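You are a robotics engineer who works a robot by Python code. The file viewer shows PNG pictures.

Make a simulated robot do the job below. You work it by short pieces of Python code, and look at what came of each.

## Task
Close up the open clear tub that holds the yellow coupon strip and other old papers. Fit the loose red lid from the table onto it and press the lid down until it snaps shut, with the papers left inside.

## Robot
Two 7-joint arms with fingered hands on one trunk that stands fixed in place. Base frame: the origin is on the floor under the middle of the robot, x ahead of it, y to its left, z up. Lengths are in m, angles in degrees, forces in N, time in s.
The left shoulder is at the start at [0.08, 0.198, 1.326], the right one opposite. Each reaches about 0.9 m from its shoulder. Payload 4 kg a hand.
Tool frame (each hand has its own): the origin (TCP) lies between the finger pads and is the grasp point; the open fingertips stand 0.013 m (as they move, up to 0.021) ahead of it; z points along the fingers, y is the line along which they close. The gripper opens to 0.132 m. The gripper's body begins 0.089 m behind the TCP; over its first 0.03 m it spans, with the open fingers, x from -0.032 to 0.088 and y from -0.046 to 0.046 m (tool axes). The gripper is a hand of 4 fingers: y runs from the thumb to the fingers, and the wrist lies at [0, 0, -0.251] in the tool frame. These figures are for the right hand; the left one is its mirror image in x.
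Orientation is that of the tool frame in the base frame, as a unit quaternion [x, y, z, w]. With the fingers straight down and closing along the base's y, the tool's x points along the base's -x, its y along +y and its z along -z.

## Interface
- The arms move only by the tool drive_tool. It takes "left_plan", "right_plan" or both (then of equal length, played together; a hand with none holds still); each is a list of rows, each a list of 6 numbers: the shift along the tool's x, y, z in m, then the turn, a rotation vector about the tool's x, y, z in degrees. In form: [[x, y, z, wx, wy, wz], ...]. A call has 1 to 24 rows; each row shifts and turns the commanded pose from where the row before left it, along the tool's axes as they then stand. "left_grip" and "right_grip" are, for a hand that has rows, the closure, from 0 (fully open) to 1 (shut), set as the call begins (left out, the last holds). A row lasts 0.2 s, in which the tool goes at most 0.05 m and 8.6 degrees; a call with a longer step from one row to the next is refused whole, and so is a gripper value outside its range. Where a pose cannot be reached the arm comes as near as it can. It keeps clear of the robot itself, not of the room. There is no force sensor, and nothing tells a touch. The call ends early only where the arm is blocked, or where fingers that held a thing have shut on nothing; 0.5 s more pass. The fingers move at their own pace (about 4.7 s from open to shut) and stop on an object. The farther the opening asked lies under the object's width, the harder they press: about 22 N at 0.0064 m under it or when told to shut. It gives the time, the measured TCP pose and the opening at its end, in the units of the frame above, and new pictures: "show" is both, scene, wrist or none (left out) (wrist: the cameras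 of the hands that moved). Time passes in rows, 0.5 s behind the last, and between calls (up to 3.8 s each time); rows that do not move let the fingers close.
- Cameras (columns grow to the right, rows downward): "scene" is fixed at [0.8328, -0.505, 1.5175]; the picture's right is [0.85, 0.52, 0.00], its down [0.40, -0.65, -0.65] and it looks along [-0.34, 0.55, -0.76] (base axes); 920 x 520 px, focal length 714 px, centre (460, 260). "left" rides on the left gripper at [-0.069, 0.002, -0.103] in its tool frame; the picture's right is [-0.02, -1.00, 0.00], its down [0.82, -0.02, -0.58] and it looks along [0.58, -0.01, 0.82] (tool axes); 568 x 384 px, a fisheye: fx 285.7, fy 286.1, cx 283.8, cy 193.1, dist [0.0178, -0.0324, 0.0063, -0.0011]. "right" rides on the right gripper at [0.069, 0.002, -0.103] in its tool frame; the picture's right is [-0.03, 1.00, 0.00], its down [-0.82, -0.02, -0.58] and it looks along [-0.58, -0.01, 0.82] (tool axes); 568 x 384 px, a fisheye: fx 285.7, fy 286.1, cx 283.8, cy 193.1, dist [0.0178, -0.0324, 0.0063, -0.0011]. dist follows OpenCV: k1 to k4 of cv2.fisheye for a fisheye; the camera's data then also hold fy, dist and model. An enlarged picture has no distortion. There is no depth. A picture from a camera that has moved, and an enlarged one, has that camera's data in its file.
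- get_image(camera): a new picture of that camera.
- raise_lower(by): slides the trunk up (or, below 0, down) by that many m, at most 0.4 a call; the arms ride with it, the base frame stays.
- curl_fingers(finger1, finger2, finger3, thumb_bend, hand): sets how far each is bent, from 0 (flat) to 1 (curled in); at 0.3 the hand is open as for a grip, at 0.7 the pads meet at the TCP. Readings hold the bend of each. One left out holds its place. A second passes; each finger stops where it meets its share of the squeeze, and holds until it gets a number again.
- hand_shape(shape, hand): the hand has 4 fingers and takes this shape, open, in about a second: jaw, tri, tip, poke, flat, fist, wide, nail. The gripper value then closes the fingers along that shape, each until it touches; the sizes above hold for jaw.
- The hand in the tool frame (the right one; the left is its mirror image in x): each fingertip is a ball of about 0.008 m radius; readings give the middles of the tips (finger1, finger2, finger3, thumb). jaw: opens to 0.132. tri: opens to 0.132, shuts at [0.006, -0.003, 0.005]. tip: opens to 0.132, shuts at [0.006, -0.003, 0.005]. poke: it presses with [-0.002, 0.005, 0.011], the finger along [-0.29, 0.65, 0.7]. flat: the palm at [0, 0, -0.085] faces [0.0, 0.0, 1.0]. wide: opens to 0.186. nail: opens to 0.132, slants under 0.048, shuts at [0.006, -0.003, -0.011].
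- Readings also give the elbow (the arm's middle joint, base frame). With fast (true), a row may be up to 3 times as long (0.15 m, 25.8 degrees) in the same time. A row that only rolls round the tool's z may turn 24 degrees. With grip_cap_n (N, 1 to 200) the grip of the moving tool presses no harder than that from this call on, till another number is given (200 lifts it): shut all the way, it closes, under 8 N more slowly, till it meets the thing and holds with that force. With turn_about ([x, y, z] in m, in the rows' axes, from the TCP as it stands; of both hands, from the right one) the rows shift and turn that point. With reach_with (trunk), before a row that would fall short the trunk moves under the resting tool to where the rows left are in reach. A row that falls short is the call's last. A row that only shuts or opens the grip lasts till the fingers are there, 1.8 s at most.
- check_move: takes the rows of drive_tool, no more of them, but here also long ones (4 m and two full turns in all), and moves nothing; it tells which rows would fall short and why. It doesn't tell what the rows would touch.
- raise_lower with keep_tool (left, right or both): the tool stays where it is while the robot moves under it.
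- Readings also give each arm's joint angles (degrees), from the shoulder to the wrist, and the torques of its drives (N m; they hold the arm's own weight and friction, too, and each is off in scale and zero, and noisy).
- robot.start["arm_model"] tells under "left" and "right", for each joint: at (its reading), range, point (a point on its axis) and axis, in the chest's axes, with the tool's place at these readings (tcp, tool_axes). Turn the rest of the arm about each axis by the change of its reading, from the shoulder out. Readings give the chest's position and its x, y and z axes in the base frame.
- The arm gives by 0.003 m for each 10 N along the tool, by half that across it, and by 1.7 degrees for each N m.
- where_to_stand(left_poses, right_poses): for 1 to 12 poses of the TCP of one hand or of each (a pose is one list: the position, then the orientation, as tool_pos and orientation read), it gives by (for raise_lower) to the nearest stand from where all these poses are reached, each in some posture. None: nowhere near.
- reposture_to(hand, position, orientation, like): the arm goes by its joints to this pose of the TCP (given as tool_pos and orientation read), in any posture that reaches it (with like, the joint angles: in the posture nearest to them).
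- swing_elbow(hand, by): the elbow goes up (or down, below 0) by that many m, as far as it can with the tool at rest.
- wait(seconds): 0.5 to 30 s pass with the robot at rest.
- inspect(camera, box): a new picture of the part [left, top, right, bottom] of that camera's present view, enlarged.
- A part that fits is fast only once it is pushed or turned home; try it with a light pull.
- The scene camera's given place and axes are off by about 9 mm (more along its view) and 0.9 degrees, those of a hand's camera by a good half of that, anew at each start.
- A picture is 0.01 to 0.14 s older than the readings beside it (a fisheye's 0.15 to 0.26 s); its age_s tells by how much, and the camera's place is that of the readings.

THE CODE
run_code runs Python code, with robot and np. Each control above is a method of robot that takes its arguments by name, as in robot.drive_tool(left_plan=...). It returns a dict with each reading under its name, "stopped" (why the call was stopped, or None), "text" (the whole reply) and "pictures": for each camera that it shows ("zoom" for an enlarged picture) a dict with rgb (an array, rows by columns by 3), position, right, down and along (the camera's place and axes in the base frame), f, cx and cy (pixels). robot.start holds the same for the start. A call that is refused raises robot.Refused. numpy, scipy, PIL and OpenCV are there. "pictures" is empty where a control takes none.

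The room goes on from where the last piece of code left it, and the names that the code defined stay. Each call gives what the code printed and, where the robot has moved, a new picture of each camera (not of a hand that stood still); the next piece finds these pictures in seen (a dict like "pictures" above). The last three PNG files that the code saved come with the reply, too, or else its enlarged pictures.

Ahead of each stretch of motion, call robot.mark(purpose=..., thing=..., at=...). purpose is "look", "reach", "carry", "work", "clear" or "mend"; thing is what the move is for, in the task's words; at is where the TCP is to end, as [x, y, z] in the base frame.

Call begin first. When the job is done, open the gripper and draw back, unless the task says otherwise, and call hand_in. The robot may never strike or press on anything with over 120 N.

Request:
begin()

```text
The code runs in /workdir/runs/start0.
time_s: 0.0
left_tool_pos: [0.3695, 0.1178, 0.9729]
left_orientation: [0.0, 1.0, 0.0, 0.0]
left_gripper_width: 0.1316
left_shape: jaw
left_bend: [0.3, 0.3, 0.3, 0.3]
left_fingertips: [[-0.0178, 0.074, 0.0047], [0.0185, 0.0741, 0.0051], [0.0181, -0.0743, 0.0052], [-0.0175, -0.0739, 0.0052]]
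left_joint angles: [-15.5, -50.5, 93.5, 73.6, 111.0, 158.3, -143.6]
left_joint torques: [-1.02, 4.41, 10.53, 5.76, 0.19, -0.11, 0.1]
left_elbow: [0.0898, 0.1967, 1.1204]
right_tool_pos: [0.3312, -0.2039, 0.9727]
right_orientation: [0.0, 1.0, 0.0, 0.0]
right_gripper_width: 0.1318
right_shape: jaw
right_bend: [0.3, 0.3, 0.3, 0.3]
right_fingertips: [[0.0184, 0.0742, 0.0045], [-0.018, 0.0741, 0.0049], [-0.0185, -0.0735, 0.0051], [0.0176, -0.0743, 0.005]]
right_joint angles: [1.2, -61.1, 89.2, 89.8, 106.3, 163.3, 15.1]
right_joint torques: [-0.81, 2.09, 10.97, 5.66, -0.03, 0.0, -0.13]
right_elbow: [0.0453, -0.1995, 1.1136]
trunk travel left (down, up): [-0.735, 0.105]
chest position: [0.0008, -0.0001, 1.3256]
chest axes: [[1.0, -0.0002, -0.0007], [0.0002, 1.0, 0.0001], [0.0007, -0.0001, 1.0]]
at 0 s; pictures: scene, right, left
```

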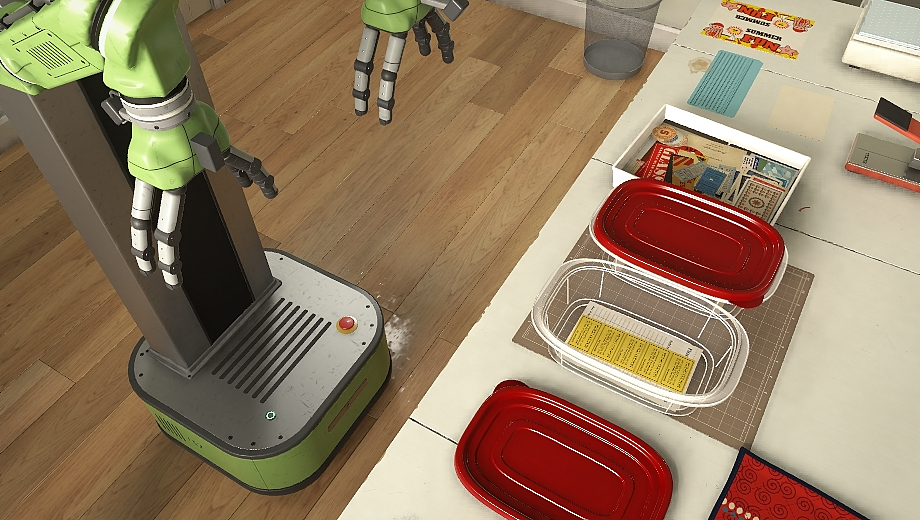

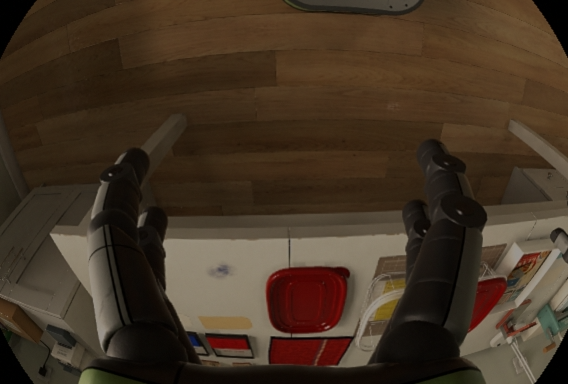

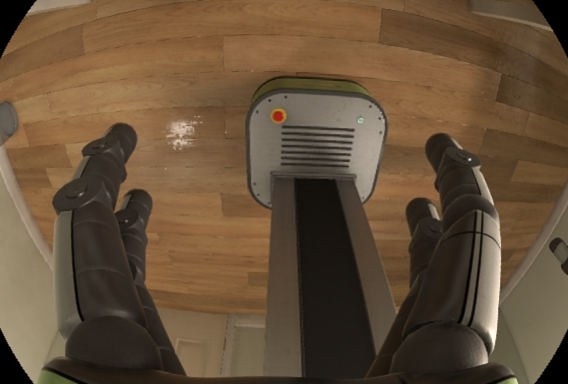

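```python
import pprint
s=robot.start
print(s.keys())
for k,v in s['pictures'].items():
    print(k,{a:b for a,b in v.items() if a!='rgb'})
pprint.pprint(s['arm_model'])
z1=robot.inspect(camera='scene',box=[430,340,730,520])
z2=robot.inspect(camera='scene',box=[500,230,800,440])
z3=robot.inspect(camera='right',box=[240,230,440,370])
for z in (z1,z2,z3):
    p=z['pictures']['zoom']; print(p['rgb'].shape,{a:b for a,b in p.items() if a!='rgb'})
```

```text
dict_keys(['stopped', 'text', 'time_s', 'left_tool_pos', 'left_orientation', 'left_gripper_width', 'left_shape', 'left_bend', 'left_fingertips', 'left_joint angles', 'left_joint torques', 'left_elbow', 'right_tool_pos', 'right_orientation', 'right_gripper_width', 'right_shape', 'right_bend', 'right_fingertips', 'right_joint angles', 'right_joint torques', 'right_elbow', 'trunk travel left (down, up)', 'chest position', 'chest axes', 'pictures', 'arm_model'])
scene {'position': array([ 0.8328, -0.505 ,  1.5175]), 'right': array([0.852 , 0.5235, 0.    ]), 'down': array([ 0.3979, -0.6477, -0.6497]), 'along': array([-0.3401,  0.5535, -0.7602]), 'f': 714.3, 'cx': 460.0, 'cy': 260.0, 'age_s': 0.096}
right {'position': array([ 0.2627, -0.202 ,  1.076 ]), 'right': array([0.0256, 0.9997, 0.0011]), 'down': array([ 0.8166, -0.0215,  0.5767]), 'along': array([ 0.5766, -0.0138, -0.8169]), 'f': 285.7, 'cx': 283.8, 'cy': 193.1, 'fy': 286.1, 'dist': array([ 0.0178, -0.0324,  0.0063, -0.0011]), 'model': 'fisheye', 'age_s': 0.236}
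left {'position': array([0.4411, 0.1194, 1.0781]), 'right': array([ 2.490e-02, -9.997e-01,  3.000e-04]), 'down': array([-0.8158, -0.0201,  0.578 ]), 'along': array([-0.5777, -0.0147, -0.816 ]), 'f': 285.7, 'cx': 283.8, 'cy': 193.1, 'fy': 286.1, 'dist': array([ 0.0178, -0.0324,  0.0063, -0.0011]), 'model': 'fisheye', 'age_s': 0.211}
{'left': {'at': [-15.45, -50.55, 93.49, 73.59, 110.98, 158.28, -143.58],
          'axis': [[-0.0007, 0.0001, 1.0],
                   [-0.2665, -0.9638, -0.0001],
                   [-0.2665, -0.9638, -0.0001],
                   [-0.2665, -0.9638, -0.0001],
                   [-0.862, 0.2383, -0.4473],
                   [-0.6972, 0.5143, 0.4994],
                   [-0.001, 0.0001, 1.0]],
          'point': [[0.0789, 0.1977, 0.1002],
                    [0.079, 0.1977, 0.0002],
                    [-0.0459, 0.2322, -0.1066],
                    [0.0899, 0.1947, -0.2049],
                    [0.1896, 0.1671, -0.1935],
                    [0.3684, 0.1177, -0.1007],
                    [0.3685, 0.1177, -0.1707]],
          'range': [[-107.0, 107.0],
                    [-66.0, 124.0],
                    [-26.0, 95.0],
                    [2.0, 147.0],
                    [-164.0, 164.0],
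                    [-164.0, 164.0],
                    [-172.0, 172.0]],
          'slides': [False, False, False, False, False, False, False],
          'tcp': [0.3687, 0.1177, -0.352],
          'tool_axes': [[-1.0, 0.0002, -0.001],
                        [0.0002, 1.0, -0.0001],
                        [0.001, -0.0001, -1.0]]},
 'right': {'at': [1.23, -61.11, 89.24, 89.84, 106.34, 163.34, 15.13],
           'axis': [[0.0007, -0.0001, -1.0],
                    [-0.0215, -0.9998, 0.0001],
                    [-0.0215, -0.9998, 0.0001],
                    [-0.0215, -0.9998, 0.0001],
                    [0.8827, -0.0189, 0.4696],
                    [0.8368, 0.2257, -0.4988],
                    [0.0016, 0.0003, -1.0]],
           'point': [[0.0789, -0.1974, 0.1003],
                     [0.079, -0.1974, 0.0002],
                     [-0.0679, -0.1942, -0.081],
                     [0.0431, -0.1966, -0.2121],
                     [0.1462, -0.1988, -0.198],
                     [0.3293, -0.2028, -0.1006],
                     [0.3294, -0.2028, -0.1706]],
           'range': [[-107.0, 107.0],
                     [-66.0, 124.0],
                     [-26.0, 95.0],
                     [2.0, 147.0],
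                     [-164.0, 164.0],
                     [-164.0, 164.0],
                     [-172.0, 172.0]],
           'slides': [False, False, False, False, False, False, False],
           'tcp': [0.3297, -0.2027, -0.352],
           'tool_axes': [[-1.0, 0.0006, -0.0016],
                         [0.0006, 1.0, 0.0003],
                         [0.0016, 0.0003, -1.0]]}}
(520, 920, 3) {'position': array([ 0.8328, -0.505 ,  1.5175]), 'right': array([0.852 , 0.5235, 0.    ]), 'down': array([ 0.3979, -0.6477, -0.6497]), 'along': array([-0.3401,  0.5535, -0.7602]), 'f': 2063.7, 'cx': 113.3, 'cy': -231.1, 'age_s': 0.096}
(520, 920, 3) {'position': array([ 0.8328, -0.505 ,  1.5175]), 'right': array([0.852 , 0.5235, 0.    ]), 'down': array([ 0.3979, -0.6477, -0.6497]), 'along': array([-0.3401,  0.5535, -0.7602]), 'f': 1768.9, 'cx': -10.5, 'cy': 74.3, 'age_s': 0.096}
(568, 568, 3) {'position': array([ 0.2627, -0.202 ,  1.076 ]), 'right': array([0.0256, 0.9997, 0.0011]), 'down': array([ 0.8166, -0.0215,  0.5767]), 'along': array([ 0.5766, -0.0138, -0.8169]), 'f': 633.7, 'cx': 112.2, 'cy': -15.1, 'age_s': 0.236}
at 0 s; pictures: 002_zoom.png, 003_zoom.png, 004_zoom.png
```

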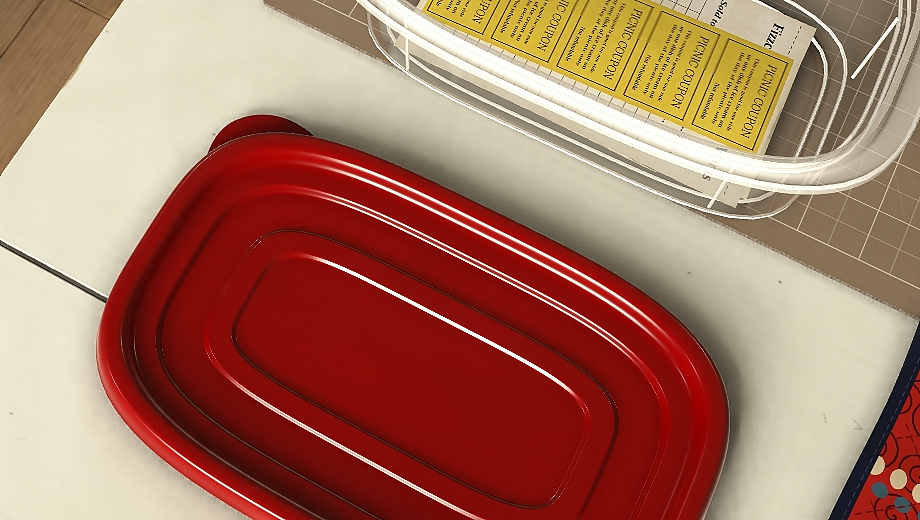

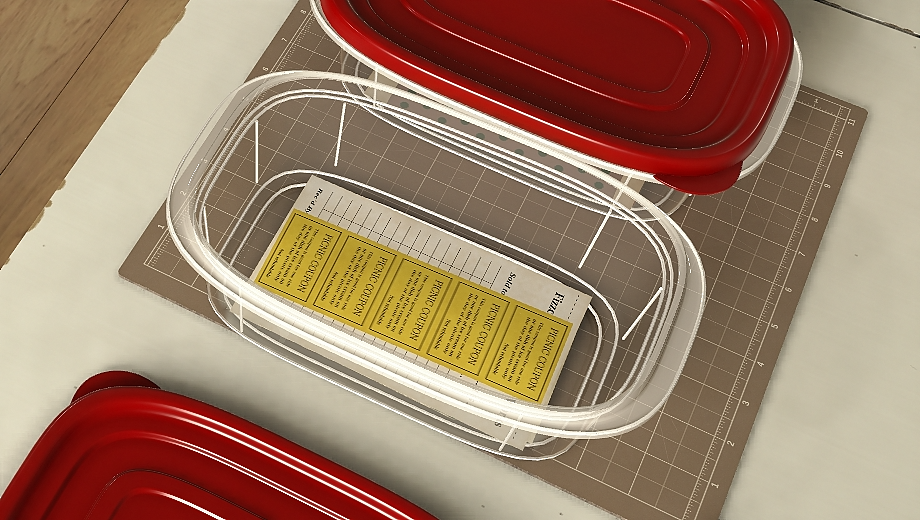

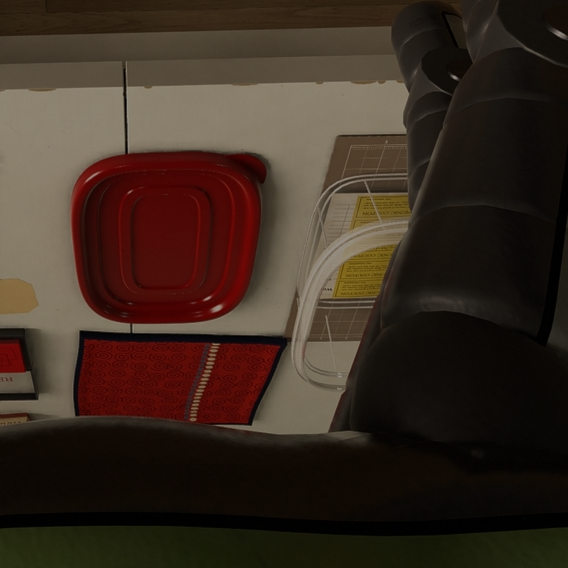

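```python
import cv2
from PIL import Image
from scipy.spatial.transform import Rotation as Rot
def ray(p,u,v):
    if p.get('model')=='fisheye':
        K=np.array([[p['f'],0,p['cx']],[0,p['fy'],p['cy']],[0,0,1]])
        q=cv2.fisheye.undistortPoints(np.array([[[u,v]]],float),K,np.array(p['dist'],float))[0,0]
        x,y=q
    else:
        x=(u-p['cx'])/p['f']; y=(v-p['cy'])/p.get('fy',p['f'])
    d=x*np.array(p['right'])+y*np.array(p['down'])+np.array(p['along'])
    return np.array(p['position']),d/np.linalg.norm(d)
def onz(p,u,v,z):
    o,d=ray(p,u,v); return o+d*(z-o[2])/d[2]
def proj(p,P):
    P=np.atleast_2d(P)-np.array(p['position'])
    c=np.stack([P@np.array(p['right']),P@np.array(p['down']),P@np.array(p['along'])],1)
    if p.get('model')=='fisheye':
        r=np.hypot(c[:,0],c[:,1]); th=np.arctan2(r,c[:,2]); k=p['dist']
        td=th*(1+k[0]*th**2+k[1]*th**4+k[2]*th**6+k[3]*th**8)
        return np.stack([p['cx']+p['f']*td*c[:,0]/r,p['cy']+p['fy']*td*c[:,1]/r],1)
    return np.stack([p['cx']+p['f']*c[:,0]/c[:,2],p['cy']+p.get('fy',p['f'])*c[:,1]/c[:,2]],1)
def tri(*obs):
    A=np.zeros((3,3));b=np.zeros(3);R=[]
    for p,u,v in obs:
        o,d=ray(p,u,v);M=np.eye(3)-np.outer(d,d);A+=M;b+=M@o;R.append((o,M))
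    X=np.linalg.solve(A,b)
    return X,[np.linalg.norm(M@(X-o)) for o,M in R]
np.set_printoptions(precision=4,suppress=True)
def Z(cam,box): return robot.inspect(camera=cam,box=box)['pictures']['zoom']
S0=s['pictures']['scene']; R0=s['pictures']['right']
Z1=z1['pictures']['zoom'];Z2=z2['pictures']['zoom'];Z3=z3['pictures']['zoom']
Z4=Z('right',[255,220,365,345])
Z5=Z('right',[330,235,430,365])
Z6=Z('scene',[380,300,780,520])
```

```text
at 0 s; pictures: 005_zoom.png, 006_zoom.png, 007_zoom.png
```

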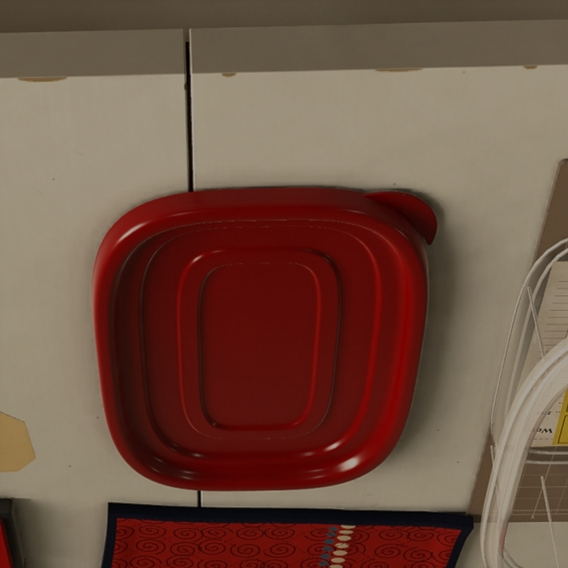

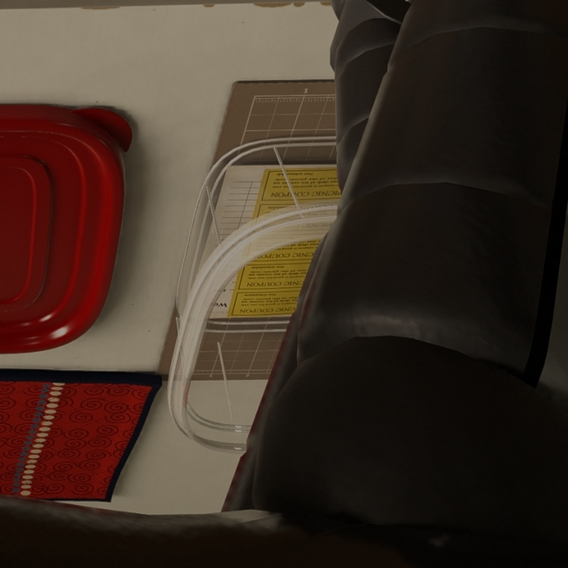

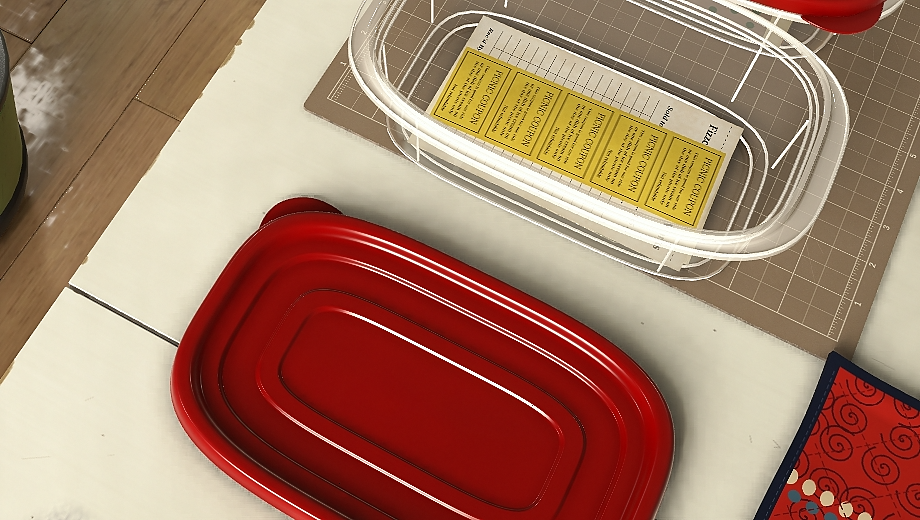

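```python
print('seam edge',tri((Z6,68,286),(Z4,187,73)))
print('mat corner',tri((Z6,303,106),(Z5,233,81)))
print('napkin corner',tri((Z6,833,351),(Z5,162,375)))
print('coupon corner',tri((Z6,726,154),(Z5,290,320)))
print('stain',tri((Z6,84,258),(Z4,229,74)))
print('tab near end',tri((Z6,342,213),(Z4,431,245)))
print('tab near end',tri((Z6,260,228),(Z4,365,195)))
# check fingers in scene
for h in ('left','right'):
    Rm=Rot.from_quat(s[h+'_orientation']).as_matrix()
    tips=np.array(s[h+'_tool_pos'])+np.array(s[h+'_fingertips'])@Rm.T
    print(h,tips,proj(S0,tips))
Z7=Z('scene',[110,130,310,300])
Z8=Z('scene',[330,10,480,140])
Z9=Z('scene',[570,160,820,330])
```

```text
seam edge (array([ 0.5714, -0.1975,  0.7623]), [np.float64(0.003958324070923761), np.float64(0.003958324070923793)])
mat corner (array([ 0.6221, -0.0432,  0.7656]), [np.float64(0.005573263358235547), np.float64(0.005573263358235643)])
napkin corner (array([ 0.9126, -0.0391,  0.7704]), [np.float64(0.007669653852976932), np.float64(0.007669653852976911)])
coupon corner (array([0.8303, 0.0304, 0.78  ]), [np.float64(0.011270123150663261), np.float64(0.01127012315066317)])
stain (array([ 0.5703, -0.1811,  0.7645]), [np.float64(0.004080807351695683), np.float64(0.004080807351695717)])
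tab near end (array([ 0.6721, -0.0919,  0.7687]), [np.float64(0.004705295120559211), np.float64(0.00470529512055923)])
tab near end (array([ 0.6397, -0.1223,  0.7679]), [np.float64(0.005511247892156342), np.float64(0.0055112478921564255)])
left [[0.3873 0.1918 0.9682]
 [0.351  0.1919 0.9678]
 [0.3514 0.0435 0.9677]
 [0.387  0.0439 0.9677]] [[448.9342  56.7299]
 [426.2839  48.8793]
 [360.7449 107.0122]
 [384.3717 116.3032]]
right [[ 0.3128 -0.1297  0.9682]
 [ 0.3492 -0.1298  0.9678]
 [ 0.3497 -0.2774  0.9676]
 [ 0.3136 -0.2782  0.9677]] [[240.4358 177.0885]
 [265.0571 189.2041]
 [165.0754 277.777 ]
 [138.9654 263.6872]]
at 0 s; pictures: 008_zoom.png, 009_zoom.png, 010_zoom.png
```

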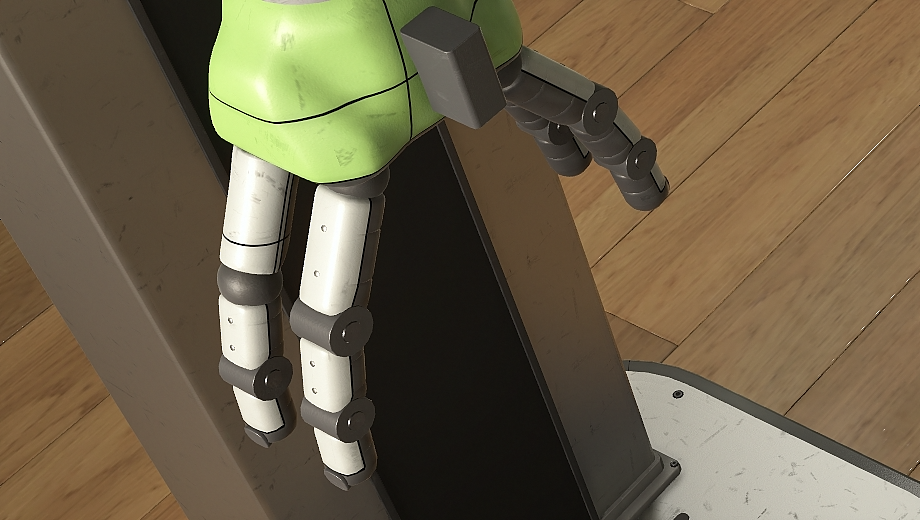

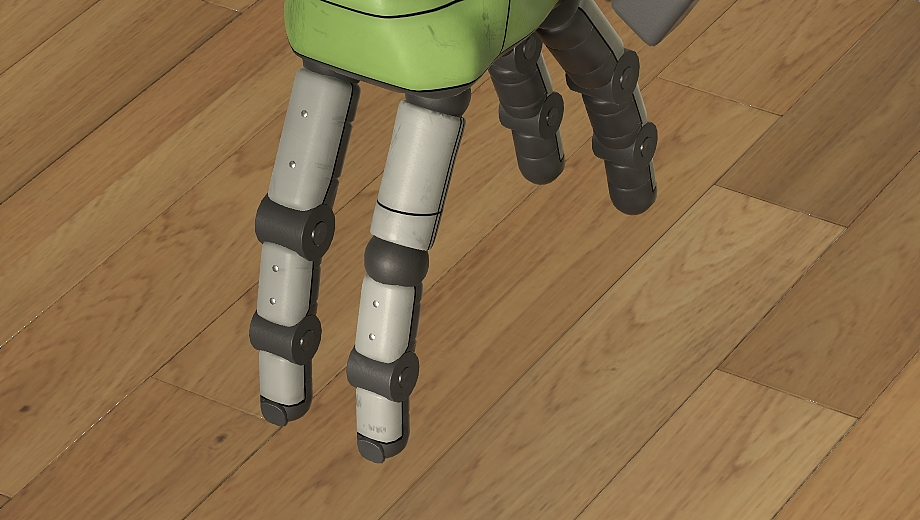

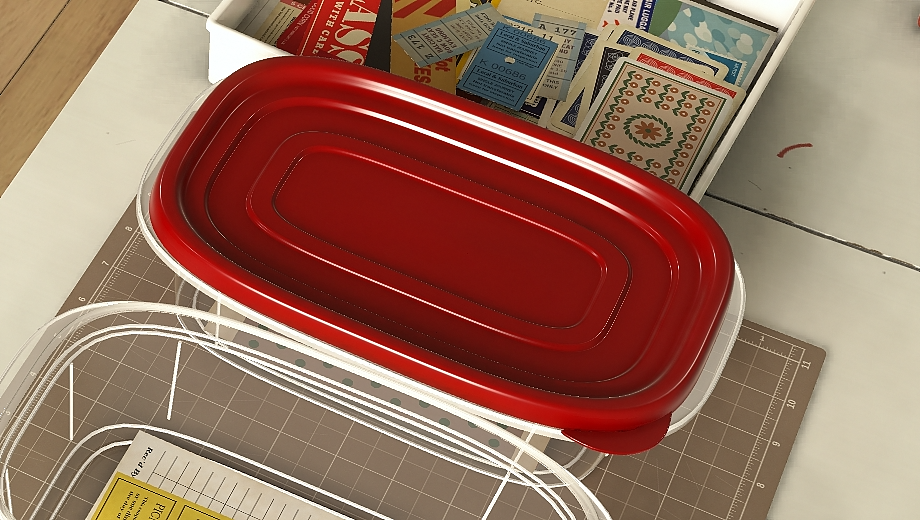

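```python
def topview(p,z,xr,yr,res=0.0005,grid=0.02,gain=1.0):
    # picture: up = +x, left = +y
    xs=np.arange(xr[1],xr[0],-res); ys=np.arange(yr[1],yr[0],-res)
    Y,X=np.meshgrid(ys,xs)
    uv=proj(p,np.stack([X.ravel(),Y.ravel(),np.full(X.size,z)],1)).astype(np.float32)
    im=cv2.remap(np.ascontiguousarray(p['rgb']),uv[:,0].reshape(X.shape),uv[:,1].reshape(X.shape),cv2.INTER_LINEAR)
    im=np.clip(im*gain,0,255).astype(np.uint8)
    if grid:
        ov=im.copy()
        for x in np.arange(np.ceil(xr[0]/grid)*grid,xr[1],grid):
            r=int(round((xr[1]-x)/res)); cv2.line(ov,(0,r),(im.shape[1],r),(0,255,255),1)
        for y in np.arange(np.ceil(yr[0]/grid)*grid,yr[1],grid):
            c=int(round((yr[1]-y)/res)); cv2.line(ov,(c,0),(c,im.shape[0]),(0,255,255),1)
        im=cv2.addWeighted(im,0.75,ov,0.25,0)
        for x in np.arange(np.ceil(xr[0]/grid)*grid,xr[1],grid):
            r=int(round((xr[1]-x)/res)); cv2.putText(im,'%.2f'%x,(0,r),0,0.35,(0,0,255),1)
        for y in np.arange(np.ceil(yr[0]/grid)*grid,yr[1],grid):
            c=int(round((yr[1]-y)/res)); cv2.putText(im,'%.2f'%y,(c-14,10),0,0.33,(0,0,255),1)
    return im
def save(im,n): Image.fromarray(im).save(n)
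save(topview(Z6,0.772,(0.58,0.94),(-0.30,0.12)),'a.png')
save(topview(Z3,0.772,(0.58,0.94),(-0.30,0.12),gain=1.7),'b.png')
ZA=Z('scene',[490,160,850,440])
save(topview(ZA,0.85,(0.58,0.96),(-0.12,0.32)),'c.png')
```

```text
at 0 s; pictures: a.png, b.png, c.png
```

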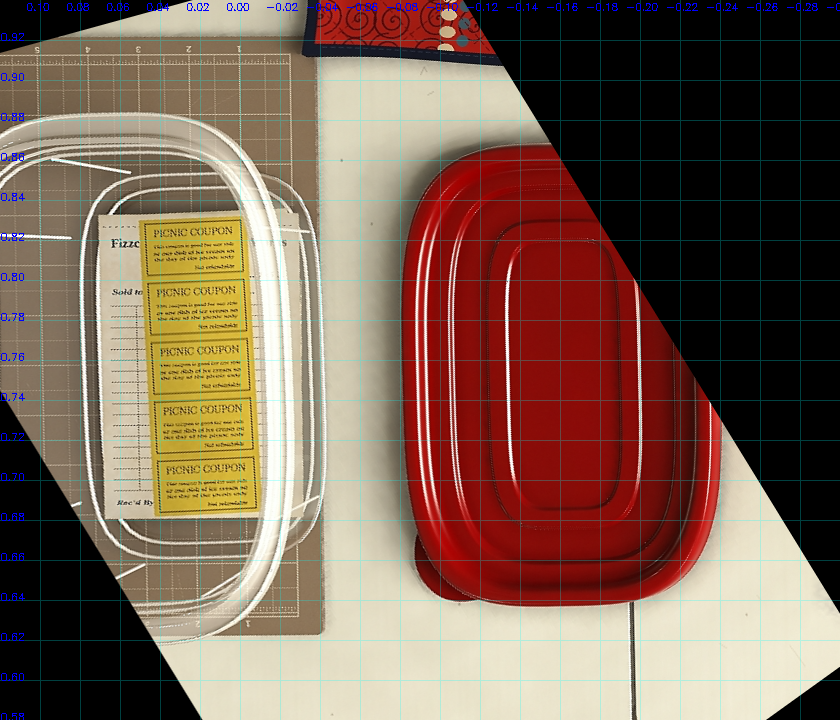

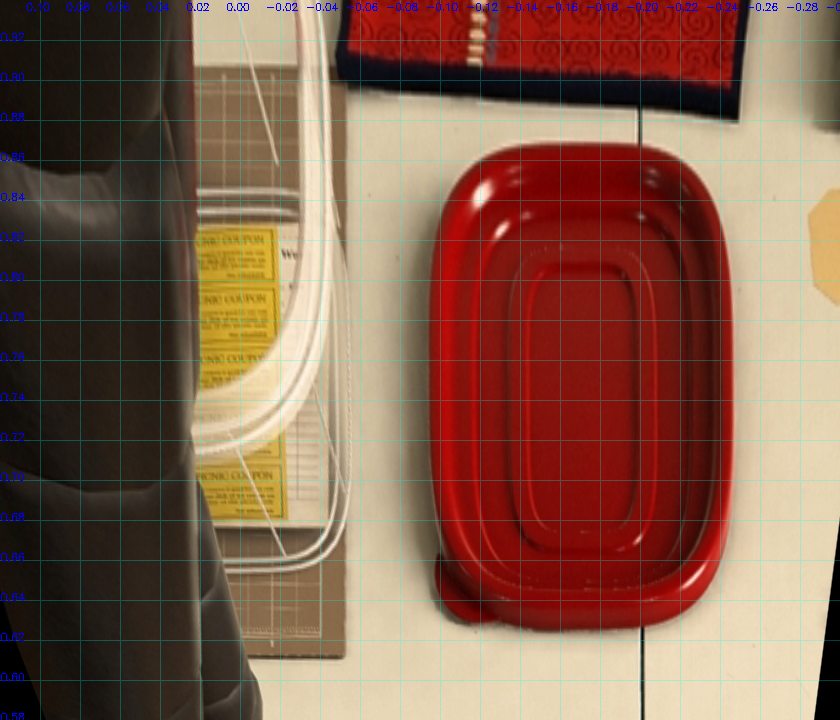

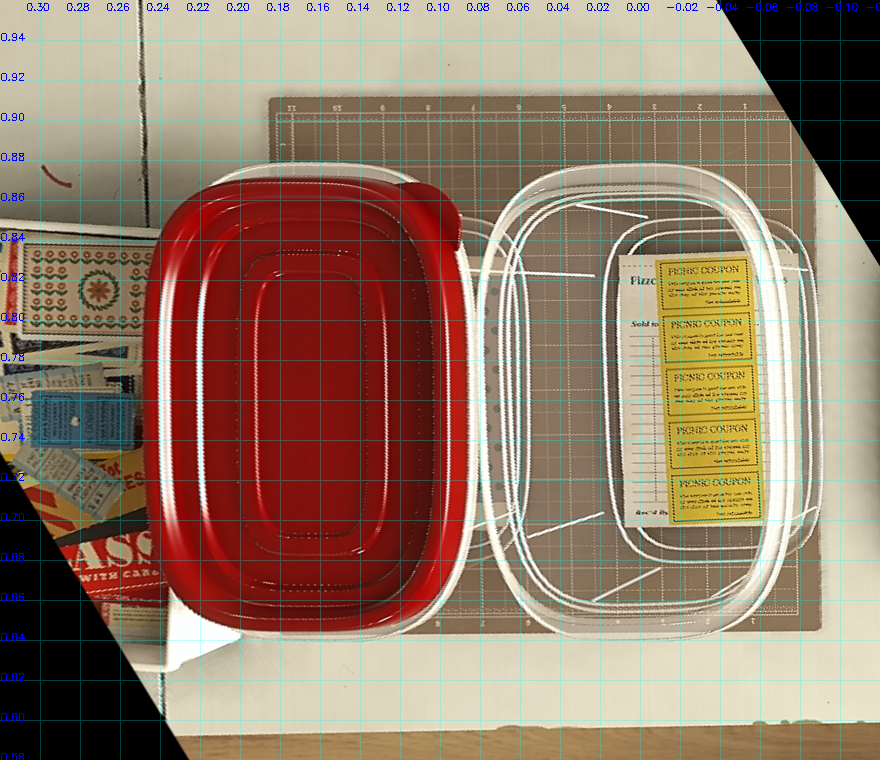

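```python
ZB=Z('scene',[520,210,680,300])
ZC=Z('scene',[660,260,820,350])
ZD=Z('scene',[620,340,780,430])
```

```text
at 0 s; pictures: 012_zoom.png, 013_zoom.png, 014_zoom.png
```

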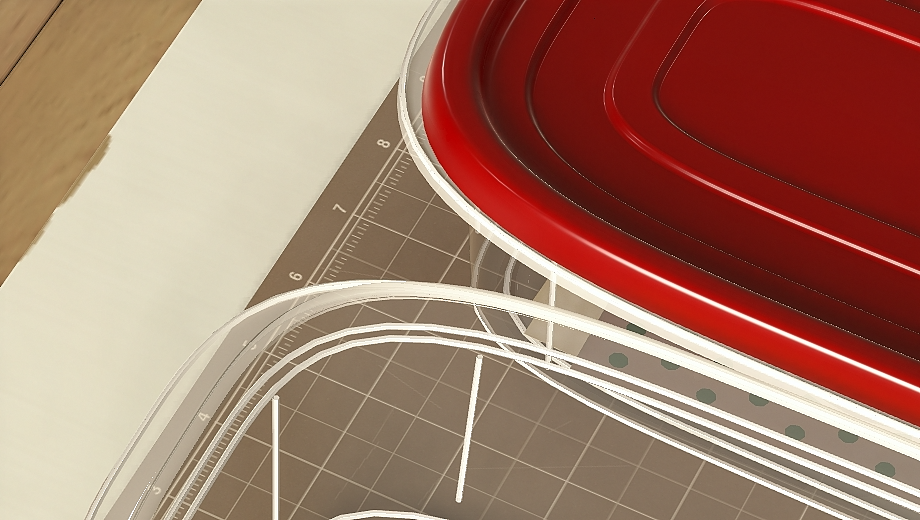

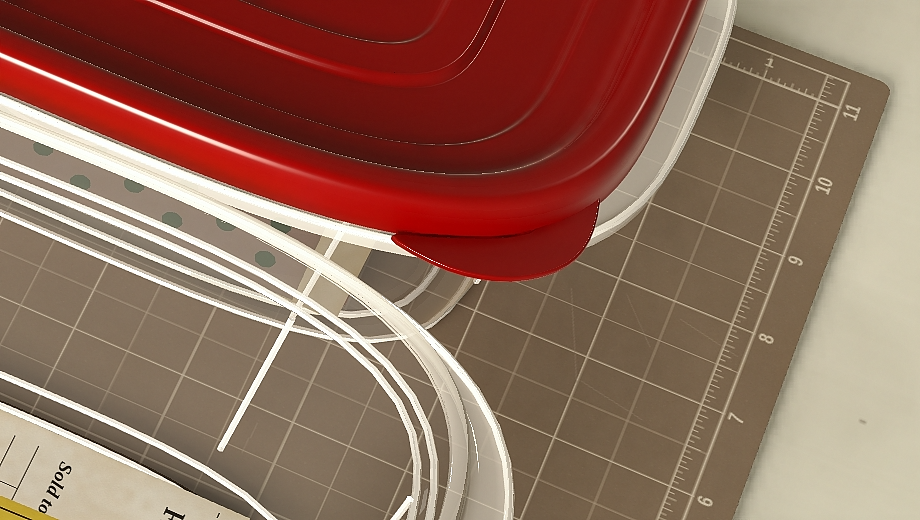

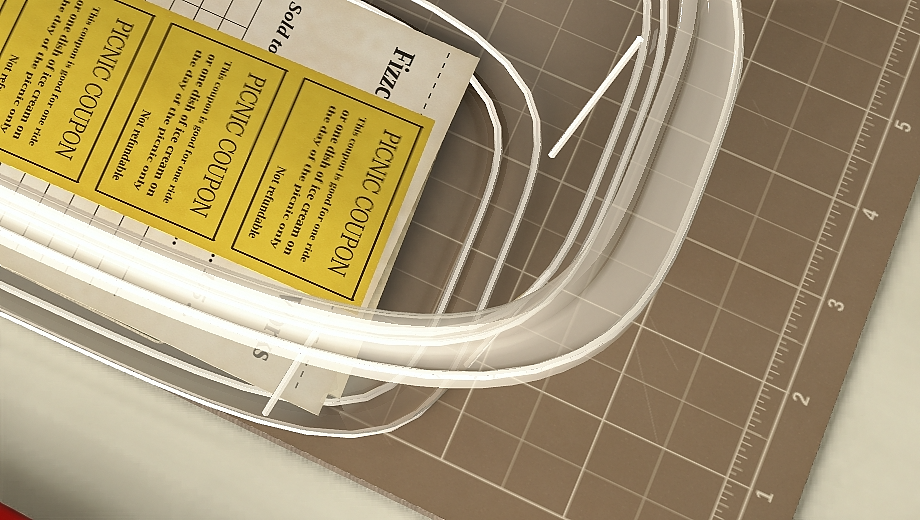

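```python
ZE=Z('scene',[440,365,600,455])
ZF=Z('scene',[440,430,600,520])
ZG=Z('scene',[505,270,665,360])
def Rt(tilt=0,yaw=0):
    # fingers down, leaning forward by tilt
    return Rot.from_euler('z',yaw,degrees=True)*Rot.from_euler('y',-tilt,degrees=True)*Rot.from_quat([0,1,0,0])
print(Rt(10).as_matrix())
for t in (0,5,10,15,20):
    for x in (0.66,0.68,0.70,0.72,0.74,0.76):
        r=robot.where_to_stand(right_poses=[[x,-0.165,0.775]+list(Rt(t).as_quat()),[x,0.01,0.84]+list(Rt(t).as_quat()),[x,0.01,0.88]+list(Rt(t).as_quat())])
        print(t,x,r['text'][:150])
```

```text
[[-0.9848  0.      0.1736]
 [ 0.      1.      0.    ]
 [-0.1736  0.     -0.9848]]
0 0.66 by: None
0 0.68 by: None
0 0.7 by: None
0 0.72 by: None
0 0.74 by: None
0 0.76 by: None
5 0.66 by: -0.2
5 0.68 by: None
5 0.7 by: None
5 0.72 by: None
5 0.74 by: None
5 0.76 by: None
10 0.66 by: -0.2
10 0.68 by: -0.2
10 0.7 by: -0.2
10 0.72 by: None
10 0.74 by: None
10 0.76 by: None
15 0.66 by: -0.2
15 0.68 by: -0.2
15 0.7 by: -0.2
15 0.72 by: -0.2
15 0.74 by: None
15 0.76 by: None
20 0.66 by: -0.2
20 0.68 by: -0.2
20 0.7 by: -0.2
20 0.72 by: -0.2
20 0.74 by: -0.2
20 0.76 by: None
at 0 s; pictures: scene, 015_zoom.png, 016_zoom.png, 017_zoom.png
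```

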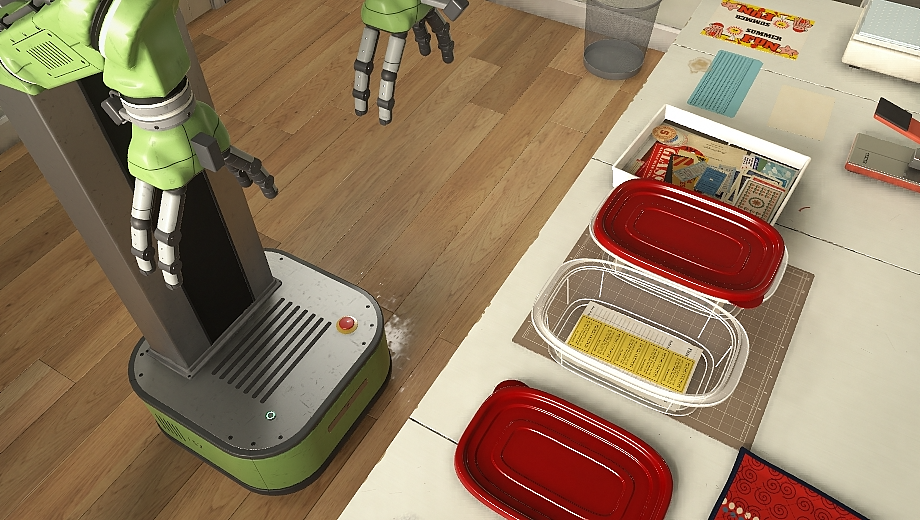

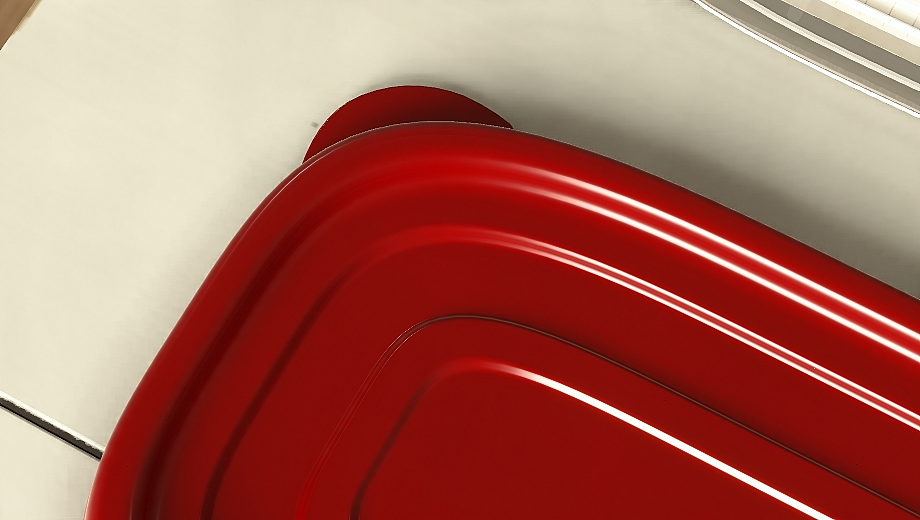

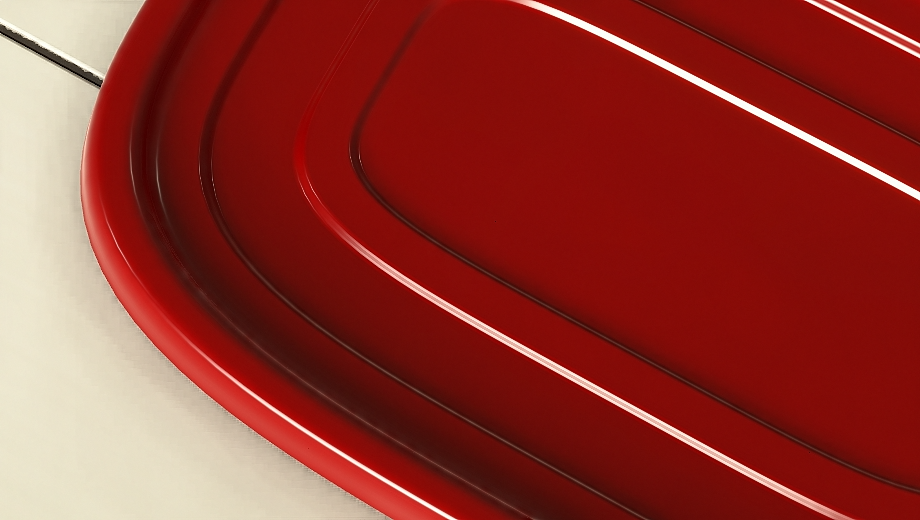

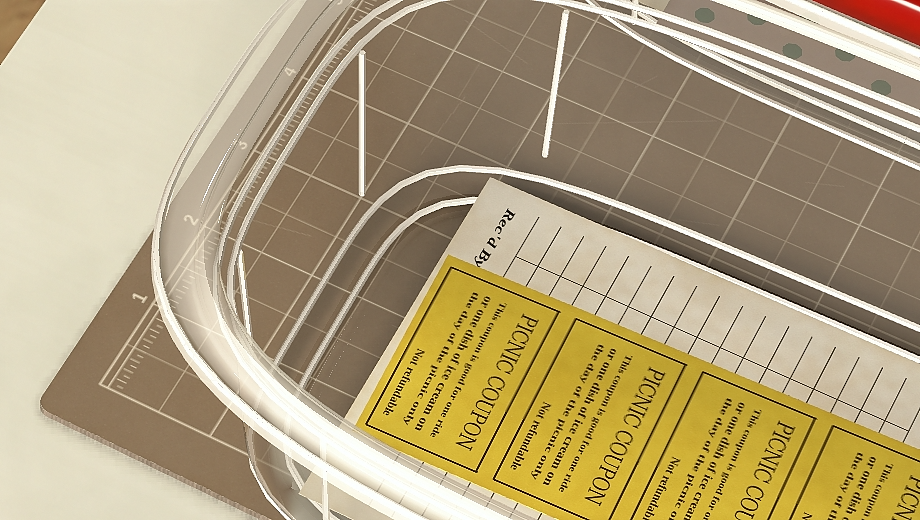

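```python
from scipy.optimize import least_squares
AM=s['arm_model']
def fk(q,h='right'):
    m=AM[h]; T=np.eye(4)
    for i in range(7):
        a=np.array(m['axis'][i]);a=a/np.linalg.norm(a);p=np.array(m['point'][i])
        R=Rot.from_rotvec(a*np.radians(q[i]-m['at'][i])).as_matrix()
        A=np.eye(4);A[:3,:3]=R;A[:3,3]=p-R@p;T=T@A
    return T[:3,:3]@np.array(m['tcp'])+T[:3,3],T[:3,:3]@np.array(m['tool_axes']).T
best=0
for q3 in range(-26,96,4):
    for q4 in range(2,148,4):
        p,R=fk([0,0,q3,q4,0,0,0]); w=p-0.251*R[:,2]; d=np.linalg.norm(w-np.array(AM['right']['point'][1]))
        if d>best: best=d;bq=(q3,q4)
print(best,bq)
for t in (25,28,30,33,36):
    x=0.775
    r=robot.where_to_stand(right_poses=[[x,-0.165,0.78]+list(Rt(t).as_quat()),[x,0.015,0.83]+list(Rt(t).as_quat()),[x,0.015,0.89]+list(Rt(t).as_quat())])
    print(t,x,r['text'][:150])
ZH=Z('scene',[115,230,221,290])
ZI=Z('scene',[200,150,306,210])
ZJ=Z('scene',[325,35,495,131])
```

```text
0.6472155787850563 (-10, 18)
25 0.775 by: None
28 0.775 by: None
30 0.775 by: -0.3
33 0.775 by: -0.3
36 0.775 by: -0.3
at 0 s; pictures: scene, 054_zoom.png, 055_zoom.png, 056_zoom.png
```

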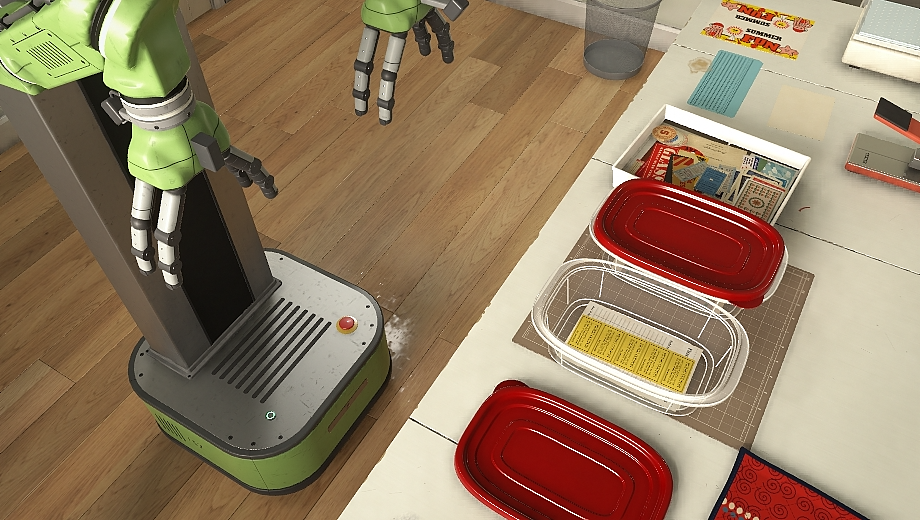

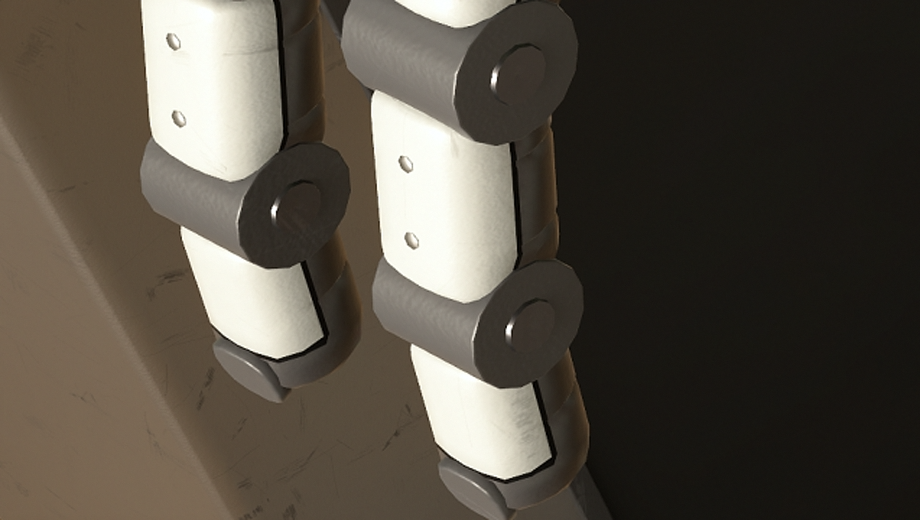

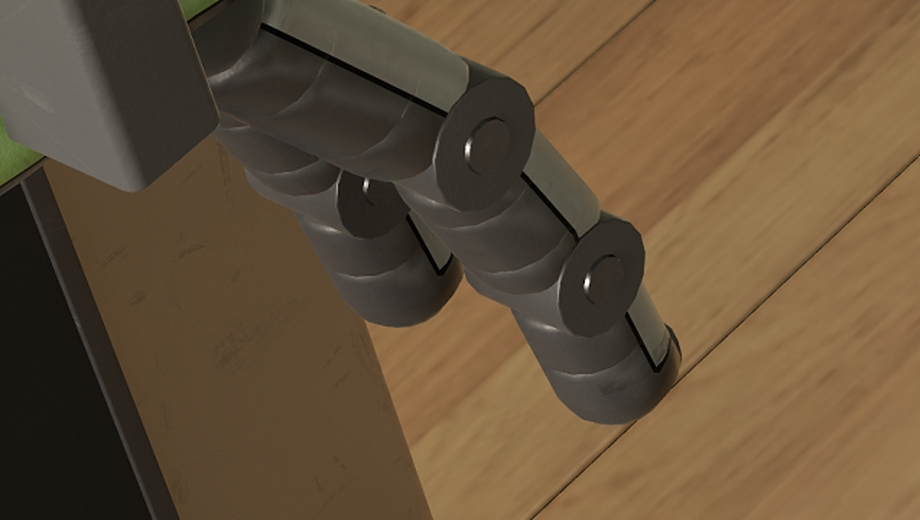

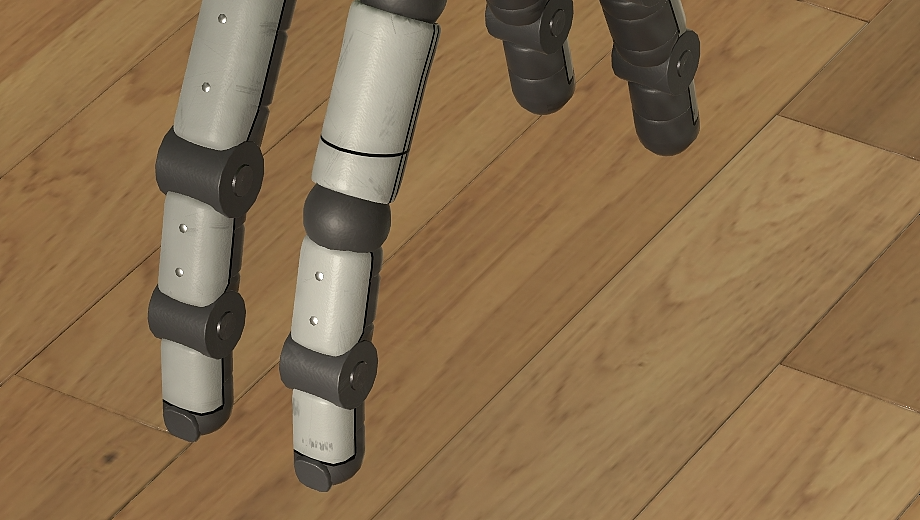

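```python
cmd={'p':np.array(s['right_tool_pos'],float),'R':Rot.from_quat(s['right_orientation'])}
def rows_from(poses,p0,R0_):
    rows=[];p,R=p0,R0_
    for q,Q in poses:
        rows.append([float(v) for v in np.r_[R.inv().apply(q-p),np.degrees((R.inv()*Q).as_rotvec())]]);p,R=q,Q
    return rows
def line(p0,Ra,p1,Rb,n,ease=0.6):
    out=[];rv=(Ra.inv()*Rb).as_rotvec()
    for i in range(1,n+1):
        t=i/n;t=(1-ease)*t+ease*(3*t*t-2*t**3)
        out.append((p0+(np.array(p1)-p0)*t,Ra*Rot.from_rotvec(rv*t)))
    return out
def rep(r):
    R=Rot.from_quat(r['right_orientation'])
    print('t',r['time_s'],'stopped',r['stopped'],'pos',r['right_tool_pos'],'err',np.array(r['right_tool_pos'])-cmd['p'],'rot err',np.degrees((R*cmd['R'].inv()).as_rotvec()))
    print(' w',r['right_gripper_width'],r['right_shape'],r['right_bend'],'q',r['right_joint angles'],'tq',r['right_joint torques'],'chest',r['chest position'],'elbow',r['right_elbow'])
    print(' tips tool',r['right_fingertips']);print(' tips base',(np.array(r['right_tool_pos'])+R.apply(r['right_fingertips'])).round(4).tolist())
def run(poses,**kw):
    rows=rows_from(poses,cmd['p'],cmd['R'])
    r=robot.drive_tool(right_plan=rows,**kw)
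    cmd['p'],cmd['R']=poses[-1];rep(r);return r
def go(p,R,n,ease=0.6,**kw): return run(line(cmd['p'],cmd['R'],p,R,n,ease),**kw)
def chk(poses): print(robot.check_move(right_plan=rows_from(poses,cmd['p'],cmd['R']))['text'])
PA=line(cmd['p'],cmd['R'],[0.59,-0.178,0.925],Rt(18),9)
chk(PA)
```

```text
every row is in reach
right fingertips at the last pose, as now bent (base frame): [[0.574, -0.103, 0.915], [0.608, -0.103, 0.927], [0.608, -0.251, 0.927], [0.574, -0.251, 0.915]]
at 0 s; pictures: scene
```

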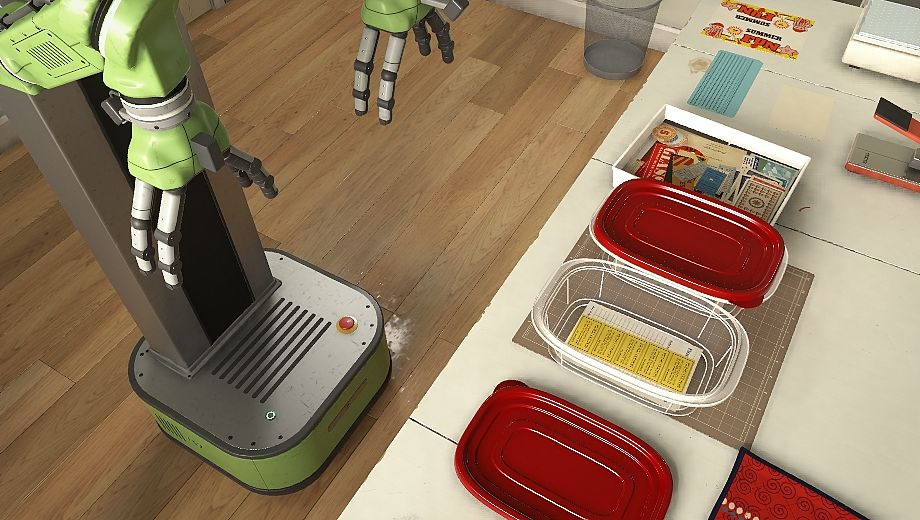

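```python
robot.mark(purpose='reach',thing='loose red lid',at=[0.765,-0.165,0.785])
rA=run(PA)
def snap(name,boxes=()):
    g=robot.get_image(camera='right')
    V[name]=g['pictures']['right']
    return g
V={}
g=snap('A'); print(g.keys()); print({a:b for a,b in V['A'].items() if a!='rgb'})
SA=robot.get_image(camera='scene')['pictures']['scene']
A1=Z('right',[190,70,400,270])
A2=Z('right',[340,70,560,290])
```

```text
t 2.9 stopped None pos [0.588, -0.1754, 0.9263] err [-0.002   0.0026  0.0013] rot err [ 0.0179  0.0547 -0.1132]
 w 0.1318 jaw [0.3, 0.3, 0.3, 0.3] q [-2.9, -2.0, 48.0, 70.1, 137.2, 121.7, 50.8] tq [-1.23, 11.6, 12.73, 6.38, -0.14, -0.12, -0.19] chest [0.0028, -0.0007, 1.323] elbow [0.2205, -0.1885, 1.0653]
 tips tool [[0.0184, 0.0742, 0.0045], [-0.018, 0.0741, 0.0049], [-0.0185, -0.0735, 0.0051], [0.0176, -0.0743, 0.005]]
 tips base [[0.572, -0.1012, 0.9164], [0.6068, -0.1013, 0.9272], [0.607, -0.2489, 0.9271], [0.5727, -0.2497, 0.9161]]
dict_keys(['stopped', 'text', 'taken', 'pictures'])
{'position': array([ 0.491 , -0.174 ,  1.0047]), 'right': array([0.0242, 0.9997, 0.0078]), 'down': array([ 0.6004, -0.0207,  0.7994]), 'along': array([ 0.7992, -0.0146, -0.6007]), 'f': 285.7, 'cx': 283.8, 'cy': 193.1, 'fy': 286.1, 'dist': array([ 0.0178, -0.0324,  0.0063, -0.0011]), 'model': 'fisheye', 'age_s': 0.213}
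at 3 s; pictures: scene, right, 063_zoom.png, 064_zoom.png
```

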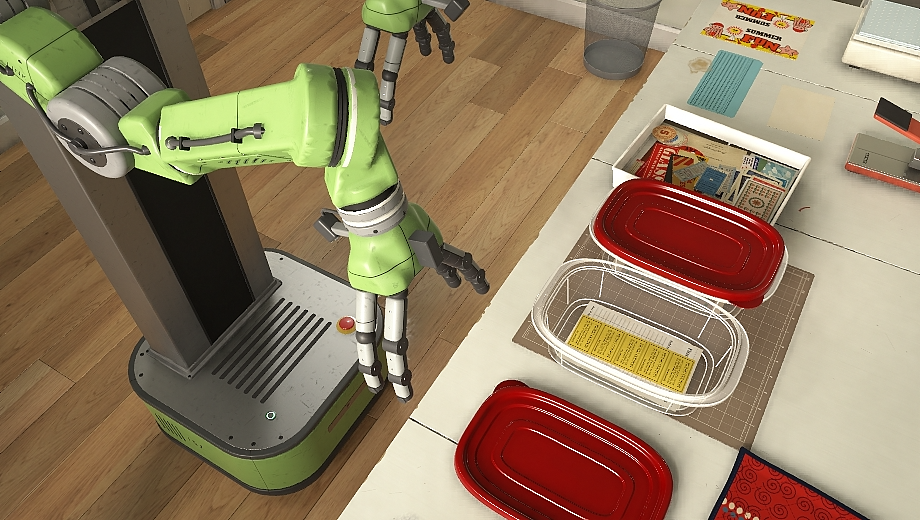

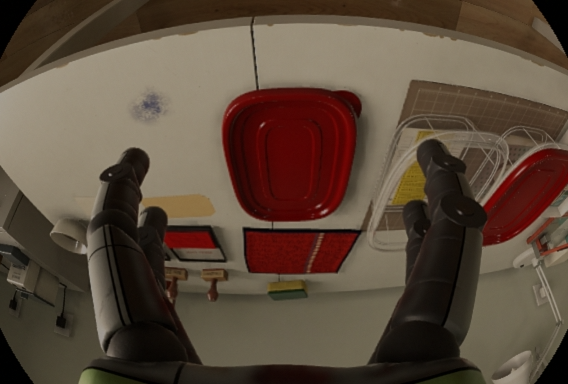

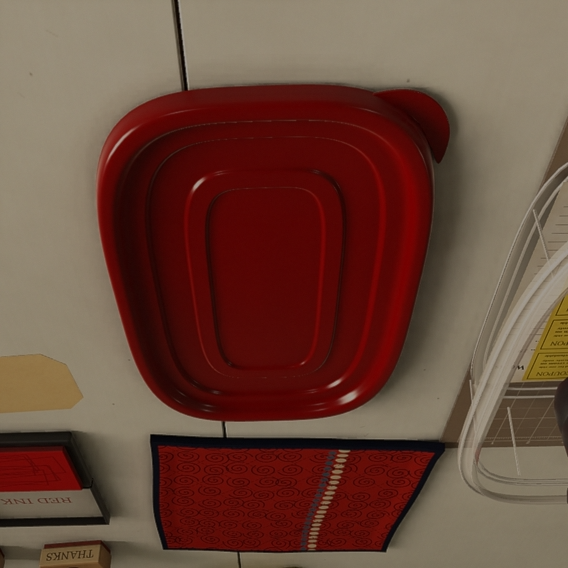

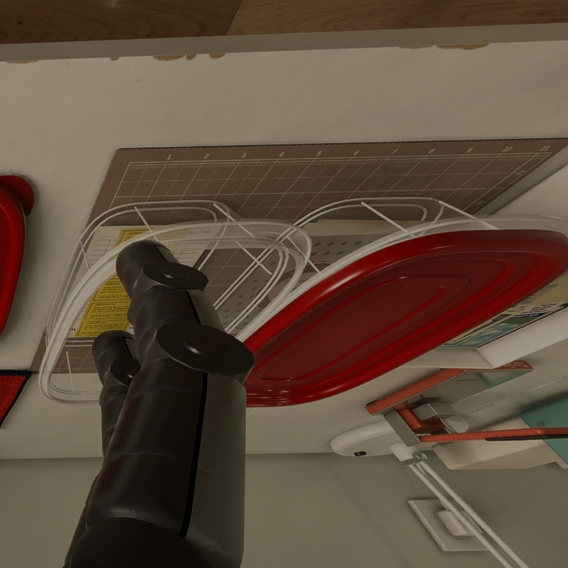

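```python
A3=Z('right',[220,10,380,130])
A4=Z('right',[220,170,400,290])
A5=Z('right',[390,70,530,190])
SA1=Z('scene',[400,240,553,326])
SA2=Z('scene',[320,340,473,426])
A6=Z('right',[385,120,505,240])
A7=Z('right',[75,130,195,250])
r=rA
tipsA=np.array(r['right_tool_pos'])+Rot.from_quat(r['right_orientation']).apply(r['right_fingertips'])
def drawballs(p,T,rad=0.008,gain=1):
    im=np.clip(p['rgb']*float(gain),0,255).astype(np.uint8).copy()
    for t in T:
        d=t-p['position'];d/=np.linalg.norm(d);a=np.cross(d,[0,0,1]);a/=np.linalg.norm(a);b=np.cross(d,a)
        an=np.linspace(0,2*np.pi,40)
        uv=proj(p,t+rad*(np.outer(np.cos(an),a)+np.outer(np.sin(an),b)))
        cv2.polylines(im,[np.round(uv).astype(np.int32)],True,(0,255,0),1)
    return im
save(drawballs(SA1,tipsA),'a.png');save(np.hstack([drawballs(A7,tipsA,gain=2),drawballs(A6,tipsA,gain=2)]),'b.png')
save(np.clip(np.hstack([A3['rgb'],A4['rgb']])*1.6,0,255).astype(np.uint8),'c.png')
```

```text
at 3 s; pictures: a.png, b.png, c.png
```

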